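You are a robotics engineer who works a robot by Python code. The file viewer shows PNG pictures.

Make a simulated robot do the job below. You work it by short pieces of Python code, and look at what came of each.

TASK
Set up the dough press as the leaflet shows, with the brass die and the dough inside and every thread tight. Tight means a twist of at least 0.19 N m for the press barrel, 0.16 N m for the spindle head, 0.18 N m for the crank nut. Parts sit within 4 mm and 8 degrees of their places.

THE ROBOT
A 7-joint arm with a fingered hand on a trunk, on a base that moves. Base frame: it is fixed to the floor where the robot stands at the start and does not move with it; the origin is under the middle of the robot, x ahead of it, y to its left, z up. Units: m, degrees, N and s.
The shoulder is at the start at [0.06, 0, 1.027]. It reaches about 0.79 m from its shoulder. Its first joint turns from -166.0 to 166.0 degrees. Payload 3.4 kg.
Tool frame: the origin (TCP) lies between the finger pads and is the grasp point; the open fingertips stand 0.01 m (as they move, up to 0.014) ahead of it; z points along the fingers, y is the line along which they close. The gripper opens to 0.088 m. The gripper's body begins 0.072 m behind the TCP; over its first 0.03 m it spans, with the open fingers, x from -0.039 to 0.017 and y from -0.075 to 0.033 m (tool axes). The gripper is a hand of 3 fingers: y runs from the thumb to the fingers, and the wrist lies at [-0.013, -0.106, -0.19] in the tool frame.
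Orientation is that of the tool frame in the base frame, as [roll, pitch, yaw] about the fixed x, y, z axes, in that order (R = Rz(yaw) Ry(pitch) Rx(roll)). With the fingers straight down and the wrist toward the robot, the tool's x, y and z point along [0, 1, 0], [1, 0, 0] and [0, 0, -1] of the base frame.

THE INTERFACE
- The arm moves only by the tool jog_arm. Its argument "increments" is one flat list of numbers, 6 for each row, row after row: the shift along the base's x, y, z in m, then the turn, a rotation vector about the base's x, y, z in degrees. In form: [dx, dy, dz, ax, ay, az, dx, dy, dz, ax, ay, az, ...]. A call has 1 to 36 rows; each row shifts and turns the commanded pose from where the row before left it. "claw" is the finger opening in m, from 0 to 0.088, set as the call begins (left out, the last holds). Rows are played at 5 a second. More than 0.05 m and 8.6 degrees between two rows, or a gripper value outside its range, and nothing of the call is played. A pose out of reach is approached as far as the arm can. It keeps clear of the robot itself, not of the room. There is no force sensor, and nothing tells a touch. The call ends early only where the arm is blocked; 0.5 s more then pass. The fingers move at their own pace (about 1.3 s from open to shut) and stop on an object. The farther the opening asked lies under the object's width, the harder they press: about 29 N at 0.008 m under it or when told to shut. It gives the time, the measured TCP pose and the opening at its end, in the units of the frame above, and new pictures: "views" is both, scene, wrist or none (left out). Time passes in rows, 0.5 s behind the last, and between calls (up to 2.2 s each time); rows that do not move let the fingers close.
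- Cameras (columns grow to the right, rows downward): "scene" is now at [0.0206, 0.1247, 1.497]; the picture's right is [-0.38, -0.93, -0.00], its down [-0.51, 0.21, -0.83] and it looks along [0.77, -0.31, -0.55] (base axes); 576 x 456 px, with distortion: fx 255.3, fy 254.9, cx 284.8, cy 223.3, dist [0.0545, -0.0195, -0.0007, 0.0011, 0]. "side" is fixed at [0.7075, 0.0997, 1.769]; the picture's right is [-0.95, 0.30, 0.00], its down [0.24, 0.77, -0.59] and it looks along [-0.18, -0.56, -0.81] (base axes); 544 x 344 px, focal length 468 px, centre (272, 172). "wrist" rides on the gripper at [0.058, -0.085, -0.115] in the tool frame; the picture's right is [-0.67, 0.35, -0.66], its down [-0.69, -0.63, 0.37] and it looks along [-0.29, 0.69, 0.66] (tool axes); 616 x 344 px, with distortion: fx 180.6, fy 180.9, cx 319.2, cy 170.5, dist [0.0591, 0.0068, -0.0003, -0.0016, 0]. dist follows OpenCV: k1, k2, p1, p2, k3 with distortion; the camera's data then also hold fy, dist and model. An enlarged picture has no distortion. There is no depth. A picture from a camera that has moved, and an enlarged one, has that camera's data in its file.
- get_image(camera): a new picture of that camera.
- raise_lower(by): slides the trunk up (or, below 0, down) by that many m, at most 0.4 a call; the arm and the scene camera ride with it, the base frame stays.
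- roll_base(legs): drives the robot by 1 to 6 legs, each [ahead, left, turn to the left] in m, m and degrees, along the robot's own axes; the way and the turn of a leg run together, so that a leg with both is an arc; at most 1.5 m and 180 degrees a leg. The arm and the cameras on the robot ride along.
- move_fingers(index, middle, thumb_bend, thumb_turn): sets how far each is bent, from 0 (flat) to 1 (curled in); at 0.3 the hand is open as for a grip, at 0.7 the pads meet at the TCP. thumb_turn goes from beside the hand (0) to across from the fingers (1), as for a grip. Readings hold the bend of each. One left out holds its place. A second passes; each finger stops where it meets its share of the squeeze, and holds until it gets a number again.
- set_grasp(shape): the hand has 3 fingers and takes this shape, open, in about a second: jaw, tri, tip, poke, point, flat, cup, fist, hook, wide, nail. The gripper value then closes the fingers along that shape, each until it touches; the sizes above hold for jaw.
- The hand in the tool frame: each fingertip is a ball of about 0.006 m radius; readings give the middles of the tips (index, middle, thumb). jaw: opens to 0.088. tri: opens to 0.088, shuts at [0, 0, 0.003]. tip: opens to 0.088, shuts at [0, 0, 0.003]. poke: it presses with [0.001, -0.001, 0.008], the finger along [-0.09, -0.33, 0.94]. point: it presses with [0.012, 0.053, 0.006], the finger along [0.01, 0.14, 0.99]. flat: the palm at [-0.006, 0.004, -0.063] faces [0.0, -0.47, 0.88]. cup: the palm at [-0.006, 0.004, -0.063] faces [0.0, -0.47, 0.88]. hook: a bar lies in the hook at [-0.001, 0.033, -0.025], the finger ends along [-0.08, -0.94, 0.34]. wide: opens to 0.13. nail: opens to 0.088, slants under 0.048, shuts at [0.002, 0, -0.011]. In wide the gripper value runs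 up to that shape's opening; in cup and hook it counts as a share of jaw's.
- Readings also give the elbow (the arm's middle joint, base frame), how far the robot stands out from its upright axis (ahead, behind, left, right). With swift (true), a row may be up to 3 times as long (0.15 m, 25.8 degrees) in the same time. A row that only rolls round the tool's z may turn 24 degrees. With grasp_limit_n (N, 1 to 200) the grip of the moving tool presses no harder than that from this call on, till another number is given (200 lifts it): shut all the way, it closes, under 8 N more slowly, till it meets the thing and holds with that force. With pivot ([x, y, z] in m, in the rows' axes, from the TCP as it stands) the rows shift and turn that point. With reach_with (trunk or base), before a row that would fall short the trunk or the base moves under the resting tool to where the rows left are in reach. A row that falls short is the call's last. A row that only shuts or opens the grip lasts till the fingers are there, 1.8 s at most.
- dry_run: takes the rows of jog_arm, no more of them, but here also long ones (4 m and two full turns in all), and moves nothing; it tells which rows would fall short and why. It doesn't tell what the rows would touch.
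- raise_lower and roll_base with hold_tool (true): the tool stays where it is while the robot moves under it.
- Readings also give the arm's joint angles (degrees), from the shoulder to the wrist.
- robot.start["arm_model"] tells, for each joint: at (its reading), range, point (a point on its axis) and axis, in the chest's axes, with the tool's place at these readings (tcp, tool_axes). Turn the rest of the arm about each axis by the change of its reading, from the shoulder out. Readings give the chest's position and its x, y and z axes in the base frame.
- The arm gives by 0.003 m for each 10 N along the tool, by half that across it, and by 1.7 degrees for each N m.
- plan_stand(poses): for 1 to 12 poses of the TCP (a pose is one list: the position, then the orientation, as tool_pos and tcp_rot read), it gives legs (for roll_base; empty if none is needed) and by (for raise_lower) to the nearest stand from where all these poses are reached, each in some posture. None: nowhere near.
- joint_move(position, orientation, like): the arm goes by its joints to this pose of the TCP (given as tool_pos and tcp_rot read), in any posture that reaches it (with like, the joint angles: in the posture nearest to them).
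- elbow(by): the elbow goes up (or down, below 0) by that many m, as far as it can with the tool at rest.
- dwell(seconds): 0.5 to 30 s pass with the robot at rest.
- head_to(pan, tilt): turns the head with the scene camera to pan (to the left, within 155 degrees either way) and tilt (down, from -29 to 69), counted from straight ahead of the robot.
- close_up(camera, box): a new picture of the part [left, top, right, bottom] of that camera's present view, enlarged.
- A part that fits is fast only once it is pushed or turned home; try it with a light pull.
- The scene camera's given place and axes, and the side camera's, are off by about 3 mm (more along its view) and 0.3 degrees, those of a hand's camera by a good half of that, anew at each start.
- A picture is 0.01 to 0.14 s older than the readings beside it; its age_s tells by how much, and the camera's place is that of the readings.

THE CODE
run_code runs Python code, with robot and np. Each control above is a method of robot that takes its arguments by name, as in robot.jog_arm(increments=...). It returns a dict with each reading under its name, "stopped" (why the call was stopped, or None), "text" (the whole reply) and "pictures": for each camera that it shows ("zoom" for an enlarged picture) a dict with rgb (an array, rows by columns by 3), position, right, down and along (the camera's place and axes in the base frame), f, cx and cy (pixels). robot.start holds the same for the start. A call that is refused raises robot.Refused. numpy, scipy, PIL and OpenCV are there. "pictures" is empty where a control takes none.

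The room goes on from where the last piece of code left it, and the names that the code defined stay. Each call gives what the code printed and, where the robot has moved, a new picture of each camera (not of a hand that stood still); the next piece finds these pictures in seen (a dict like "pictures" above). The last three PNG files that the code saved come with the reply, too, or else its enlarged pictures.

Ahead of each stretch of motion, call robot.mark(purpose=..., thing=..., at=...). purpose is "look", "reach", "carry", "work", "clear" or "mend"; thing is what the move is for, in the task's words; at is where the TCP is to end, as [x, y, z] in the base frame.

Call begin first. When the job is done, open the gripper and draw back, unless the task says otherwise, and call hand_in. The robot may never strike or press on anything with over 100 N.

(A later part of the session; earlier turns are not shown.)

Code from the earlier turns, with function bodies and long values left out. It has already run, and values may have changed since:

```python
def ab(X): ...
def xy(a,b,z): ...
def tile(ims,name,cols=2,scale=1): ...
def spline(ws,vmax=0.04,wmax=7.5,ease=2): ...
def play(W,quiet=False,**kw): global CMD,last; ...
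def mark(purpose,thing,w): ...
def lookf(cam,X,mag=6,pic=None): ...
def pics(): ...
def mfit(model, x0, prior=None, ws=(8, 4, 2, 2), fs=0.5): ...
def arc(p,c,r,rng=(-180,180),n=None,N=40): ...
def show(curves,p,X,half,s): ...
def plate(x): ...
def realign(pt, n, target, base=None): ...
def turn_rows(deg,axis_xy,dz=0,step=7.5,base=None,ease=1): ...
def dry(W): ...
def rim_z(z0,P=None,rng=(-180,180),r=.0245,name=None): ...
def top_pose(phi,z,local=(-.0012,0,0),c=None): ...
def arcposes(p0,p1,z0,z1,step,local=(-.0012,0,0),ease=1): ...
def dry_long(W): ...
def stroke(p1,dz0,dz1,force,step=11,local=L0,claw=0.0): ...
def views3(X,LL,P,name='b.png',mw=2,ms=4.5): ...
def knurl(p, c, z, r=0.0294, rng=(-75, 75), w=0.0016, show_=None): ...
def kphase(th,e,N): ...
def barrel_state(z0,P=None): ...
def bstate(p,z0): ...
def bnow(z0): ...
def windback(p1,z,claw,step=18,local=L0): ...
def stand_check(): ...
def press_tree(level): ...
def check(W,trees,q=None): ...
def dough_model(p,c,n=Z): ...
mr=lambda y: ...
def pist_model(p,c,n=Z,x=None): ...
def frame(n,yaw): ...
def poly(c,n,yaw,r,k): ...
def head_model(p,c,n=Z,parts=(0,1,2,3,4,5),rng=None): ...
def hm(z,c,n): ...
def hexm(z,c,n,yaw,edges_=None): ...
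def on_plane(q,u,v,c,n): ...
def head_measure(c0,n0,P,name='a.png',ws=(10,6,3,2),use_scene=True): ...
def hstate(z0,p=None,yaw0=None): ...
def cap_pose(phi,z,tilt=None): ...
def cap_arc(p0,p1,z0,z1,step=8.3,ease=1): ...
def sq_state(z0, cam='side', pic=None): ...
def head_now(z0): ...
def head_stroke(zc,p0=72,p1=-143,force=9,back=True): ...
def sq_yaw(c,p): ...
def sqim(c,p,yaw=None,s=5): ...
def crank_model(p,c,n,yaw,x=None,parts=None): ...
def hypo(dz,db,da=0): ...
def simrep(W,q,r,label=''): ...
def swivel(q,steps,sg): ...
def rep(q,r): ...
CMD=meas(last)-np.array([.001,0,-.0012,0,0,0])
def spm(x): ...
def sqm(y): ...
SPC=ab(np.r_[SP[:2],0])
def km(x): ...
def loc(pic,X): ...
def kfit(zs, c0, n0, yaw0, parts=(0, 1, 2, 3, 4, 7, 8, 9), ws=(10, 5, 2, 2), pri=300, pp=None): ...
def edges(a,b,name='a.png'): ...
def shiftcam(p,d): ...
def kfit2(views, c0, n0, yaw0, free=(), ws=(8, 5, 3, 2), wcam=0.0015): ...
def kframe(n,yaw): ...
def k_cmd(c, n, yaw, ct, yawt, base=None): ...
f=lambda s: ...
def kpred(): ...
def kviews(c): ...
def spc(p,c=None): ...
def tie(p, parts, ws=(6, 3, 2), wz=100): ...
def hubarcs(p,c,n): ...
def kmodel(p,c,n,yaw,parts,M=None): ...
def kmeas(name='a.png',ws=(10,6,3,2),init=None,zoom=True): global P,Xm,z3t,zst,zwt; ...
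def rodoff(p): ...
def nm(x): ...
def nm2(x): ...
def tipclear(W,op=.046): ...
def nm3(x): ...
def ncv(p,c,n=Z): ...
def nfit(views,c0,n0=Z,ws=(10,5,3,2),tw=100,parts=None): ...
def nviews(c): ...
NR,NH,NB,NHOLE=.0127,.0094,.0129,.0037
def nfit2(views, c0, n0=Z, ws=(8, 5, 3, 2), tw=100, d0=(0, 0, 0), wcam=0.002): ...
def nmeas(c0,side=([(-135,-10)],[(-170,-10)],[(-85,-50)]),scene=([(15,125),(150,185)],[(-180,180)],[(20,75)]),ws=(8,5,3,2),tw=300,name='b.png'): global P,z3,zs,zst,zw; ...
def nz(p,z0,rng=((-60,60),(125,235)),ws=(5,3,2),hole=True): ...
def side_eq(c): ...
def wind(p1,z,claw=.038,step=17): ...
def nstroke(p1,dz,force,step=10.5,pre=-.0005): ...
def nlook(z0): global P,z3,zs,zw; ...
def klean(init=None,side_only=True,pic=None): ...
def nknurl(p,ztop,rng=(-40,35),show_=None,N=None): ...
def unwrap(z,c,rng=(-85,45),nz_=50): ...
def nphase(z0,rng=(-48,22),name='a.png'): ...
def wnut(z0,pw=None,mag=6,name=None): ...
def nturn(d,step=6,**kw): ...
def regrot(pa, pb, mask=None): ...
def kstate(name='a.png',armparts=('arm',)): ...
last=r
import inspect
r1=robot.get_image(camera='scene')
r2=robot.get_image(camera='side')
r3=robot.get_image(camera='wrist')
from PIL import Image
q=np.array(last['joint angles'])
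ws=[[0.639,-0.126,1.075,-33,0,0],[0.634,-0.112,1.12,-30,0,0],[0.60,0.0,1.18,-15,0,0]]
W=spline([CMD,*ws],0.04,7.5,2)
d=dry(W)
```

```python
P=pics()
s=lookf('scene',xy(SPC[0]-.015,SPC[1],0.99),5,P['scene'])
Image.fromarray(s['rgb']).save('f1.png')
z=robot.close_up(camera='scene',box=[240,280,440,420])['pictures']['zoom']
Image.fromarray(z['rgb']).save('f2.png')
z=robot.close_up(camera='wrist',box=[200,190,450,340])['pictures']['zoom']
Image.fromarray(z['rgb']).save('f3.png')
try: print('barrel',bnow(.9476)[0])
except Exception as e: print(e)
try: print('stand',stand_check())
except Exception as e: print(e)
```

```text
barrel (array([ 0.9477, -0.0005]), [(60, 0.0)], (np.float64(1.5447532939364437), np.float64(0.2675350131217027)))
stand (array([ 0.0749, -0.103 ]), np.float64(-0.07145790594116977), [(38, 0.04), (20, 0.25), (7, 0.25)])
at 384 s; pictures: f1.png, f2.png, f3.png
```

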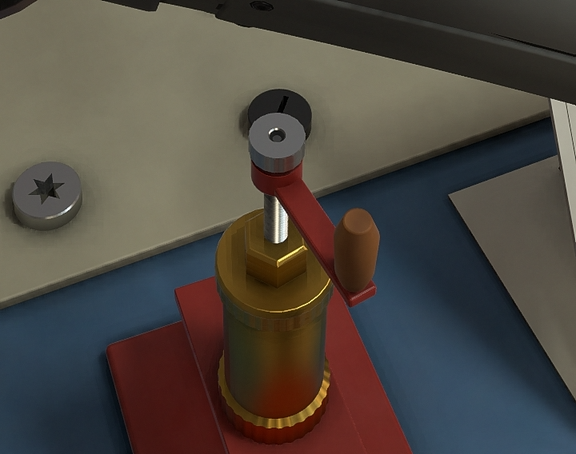

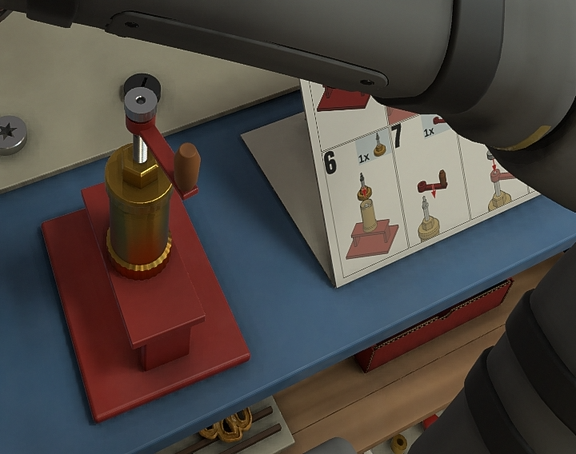

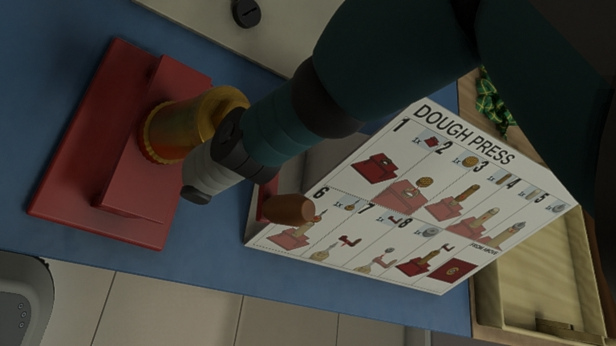

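```python
X=xy(SPC[0],SPC[1],1.032)
s=lookf('scene',X,6,P['scene'])
im=Image.fromarray(s['rgb']); w,h=im.size
im.crop((w//2-90,h//2-80,w//2+110,h//2+90)).resize((1000,850),Image.BICUBIC).save('f1.png')
z=robot.close_up(camera='wrist',box=[345,265,445,325])['pictures']['zoom']
Image.fromarray(z['rgb']).resize((1232,688),Image.BICUBIC).save('f2.png')
z=robot.close_up(camera='side',box=[232,190,342,290])['pictures']['zoom']
Image.fromarray(z['rgb']).resize((1088,688),Image.BICUBIC).save('f3.png')
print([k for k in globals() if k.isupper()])
for k in ('NM','KM'):
    if k in globals(): print(k,globals()[k])
```

```text
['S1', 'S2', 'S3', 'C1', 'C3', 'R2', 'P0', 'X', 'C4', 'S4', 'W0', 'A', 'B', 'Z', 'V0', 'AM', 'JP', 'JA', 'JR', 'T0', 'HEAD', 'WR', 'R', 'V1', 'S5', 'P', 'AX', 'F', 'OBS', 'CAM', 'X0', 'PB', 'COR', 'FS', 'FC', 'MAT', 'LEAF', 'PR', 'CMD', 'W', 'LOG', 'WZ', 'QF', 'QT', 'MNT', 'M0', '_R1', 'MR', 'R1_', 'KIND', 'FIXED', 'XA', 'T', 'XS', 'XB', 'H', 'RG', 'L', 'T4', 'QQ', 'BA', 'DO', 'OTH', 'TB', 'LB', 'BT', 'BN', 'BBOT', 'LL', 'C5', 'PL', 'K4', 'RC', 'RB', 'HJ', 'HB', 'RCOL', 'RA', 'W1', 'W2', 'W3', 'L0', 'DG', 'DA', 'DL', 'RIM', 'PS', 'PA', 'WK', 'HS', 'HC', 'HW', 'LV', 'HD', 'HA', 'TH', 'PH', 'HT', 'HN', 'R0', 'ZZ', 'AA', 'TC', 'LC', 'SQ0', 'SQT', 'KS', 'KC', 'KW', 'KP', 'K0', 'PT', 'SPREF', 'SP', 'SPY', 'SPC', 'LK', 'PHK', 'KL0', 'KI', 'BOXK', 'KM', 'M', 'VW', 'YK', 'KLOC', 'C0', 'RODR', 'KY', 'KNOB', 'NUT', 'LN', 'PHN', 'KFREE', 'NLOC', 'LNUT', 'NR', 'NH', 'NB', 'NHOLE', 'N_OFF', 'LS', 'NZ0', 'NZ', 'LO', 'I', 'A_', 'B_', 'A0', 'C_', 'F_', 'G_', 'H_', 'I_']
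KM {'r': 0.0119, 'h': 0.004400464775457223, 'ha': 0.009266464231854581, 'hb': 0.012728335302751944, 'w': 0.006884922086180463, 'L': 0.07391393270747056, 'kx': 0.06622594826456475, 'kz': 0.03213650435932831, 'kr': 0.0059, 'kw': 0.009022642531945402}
at 384 s; pictures: f1.png, f2.png, f3.png
```

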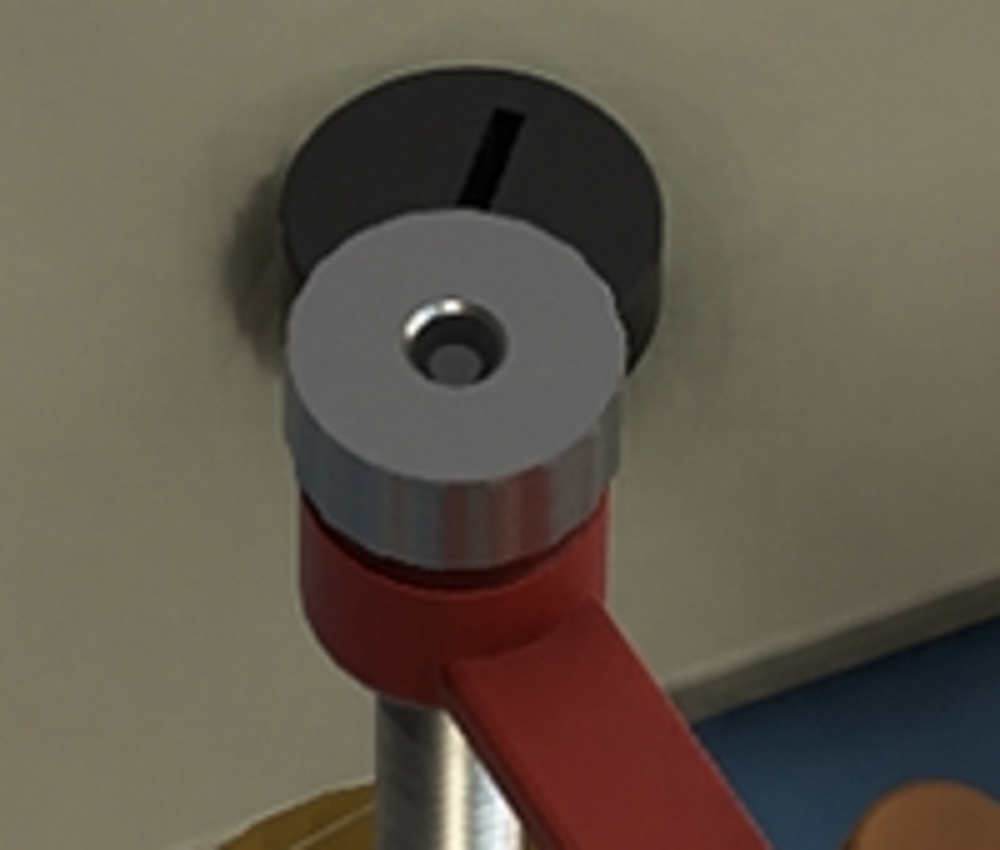

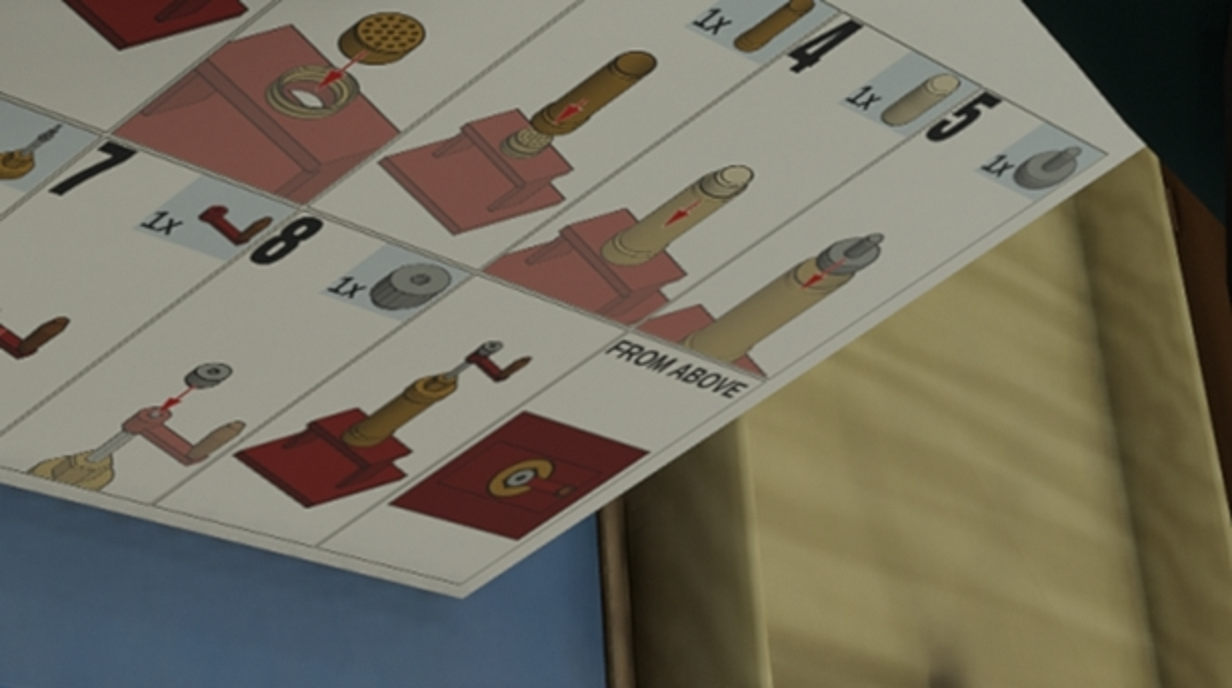

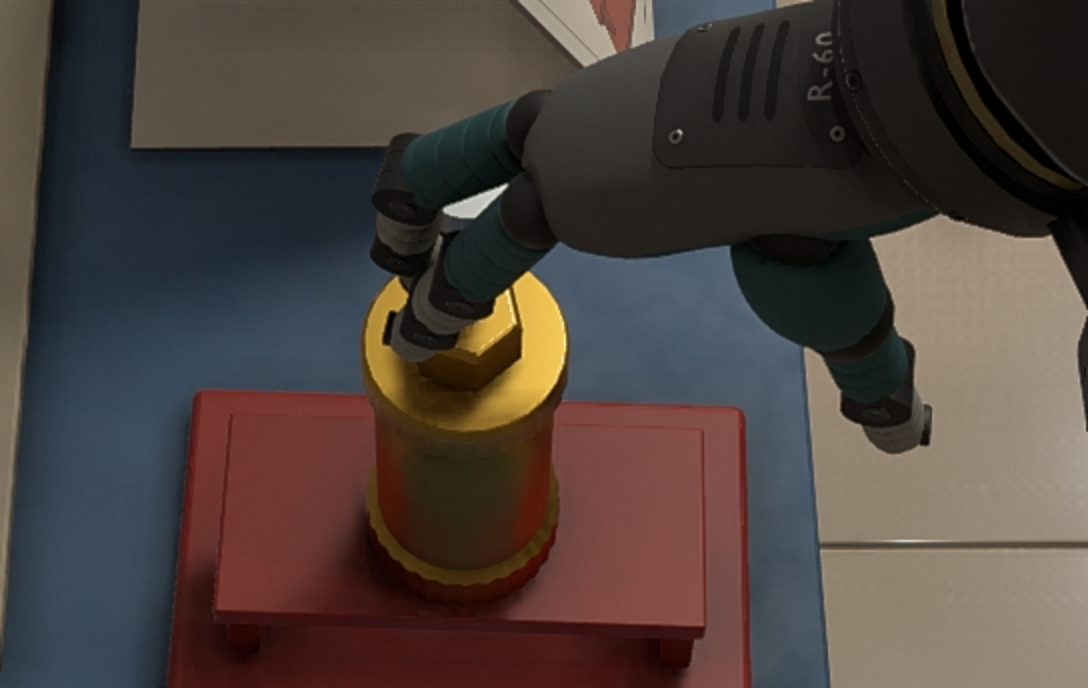

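```python
for k in ('NUT','NR','NH','NB','NHOLE','NZ0','NZ','SQ0','SQT','SP','MAT','KC','KS'):
    print(k,globals()[k] if np.size(globals()[k])<30 else np.shape(globals()[k]))
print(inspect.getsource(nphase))
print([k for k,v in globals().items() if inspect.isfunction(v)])
```

```text
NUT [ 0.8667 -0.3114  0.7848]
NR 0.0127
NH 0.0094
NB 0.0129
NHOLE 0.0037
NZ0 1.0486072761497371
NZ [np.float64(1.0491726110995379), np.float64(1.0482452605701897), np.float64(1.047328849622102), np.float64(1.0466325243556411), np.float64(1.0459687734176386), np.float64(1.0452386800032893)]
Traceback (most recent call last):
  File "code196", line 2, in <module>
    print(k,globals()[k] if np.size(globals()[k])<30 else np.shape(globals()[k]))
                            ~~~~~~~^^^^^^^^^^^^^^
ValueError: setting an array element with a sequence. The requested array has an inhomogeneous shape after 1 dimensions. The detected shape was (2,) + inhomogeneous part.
at 384 s; pictures: none, as the robot has not moved
```

```python
X=xy(SPC[0],SPC[1],1.035); s=lookf('scene',X,6,P['scene']); n=np.array([0,0,1.])
cam=np.array(s['position']); d=cam-X; az=np.degrees(np.arctan2(d[1],d[0])); print('az',az,ab(np.r_[d])[:2])
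```

```text
az 139.14438529686356 [-0.352   0.1523]
at 384 s; pictures: 1143_zoom.png
```

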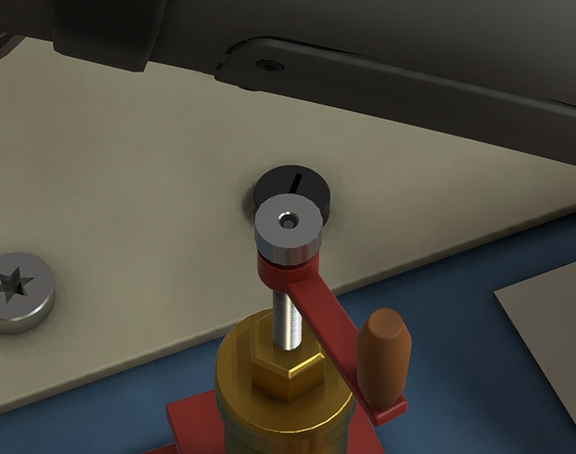

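```python
def m(x):
    c=np.array([x[0],x[1],1.0445])
    return [arc(s,c,NR,(-180,180),N=60),arc(s,c-n*x[2],NR,(-55,55)),arc(s,c-n*x[3],.0119,(-45,45))]
c0=xy(SPC[0],SPC[1],0)
x,info=mfit(m,[c0[0],c0[1],.0094,.0135],ws=(5,3,2))
print(ab(np.r_[x[:2],0])[:2],'rim height mm',x[2]*1000,'nut top over hub top mm',x[3]*1000,'nut total height',NB*1000,info)
tile([show(m(x),s,X,(70,70),6)],'f1.png',1)
```

```text
[ 0.6385 -0.1274] rim height mm 9.9673476833282 nut top over hub top mm 11.095136984053594 nut total height 12.9 [(59, 0.23), (36, 0.01), (37, 0.22)]
at 384 s; pictures: f1.png
```

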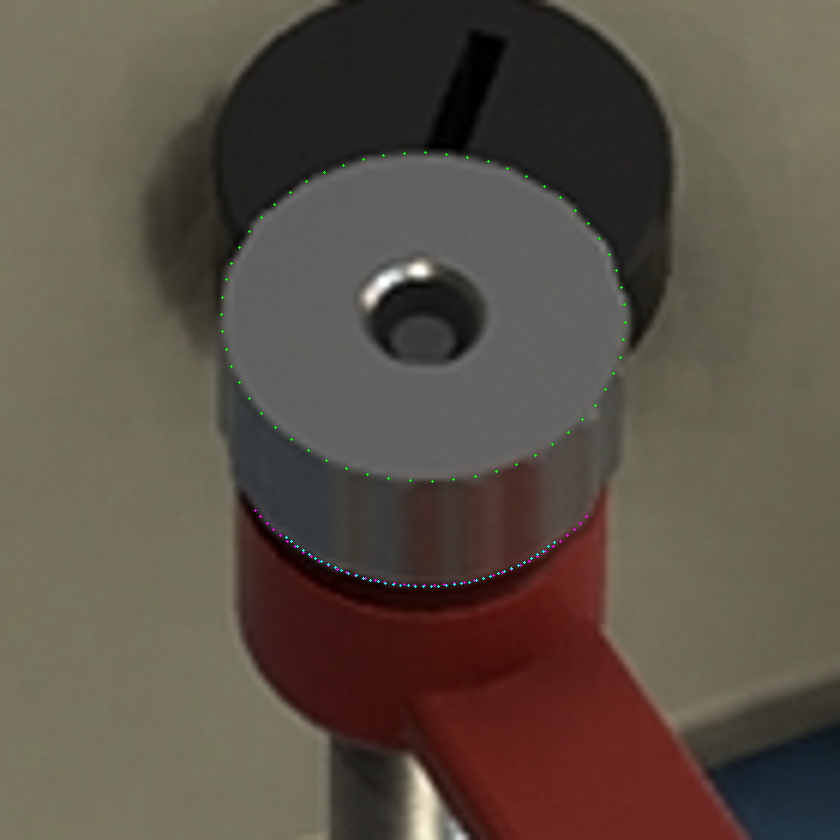

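Request:
hand_in()

```text
Handed in.
```

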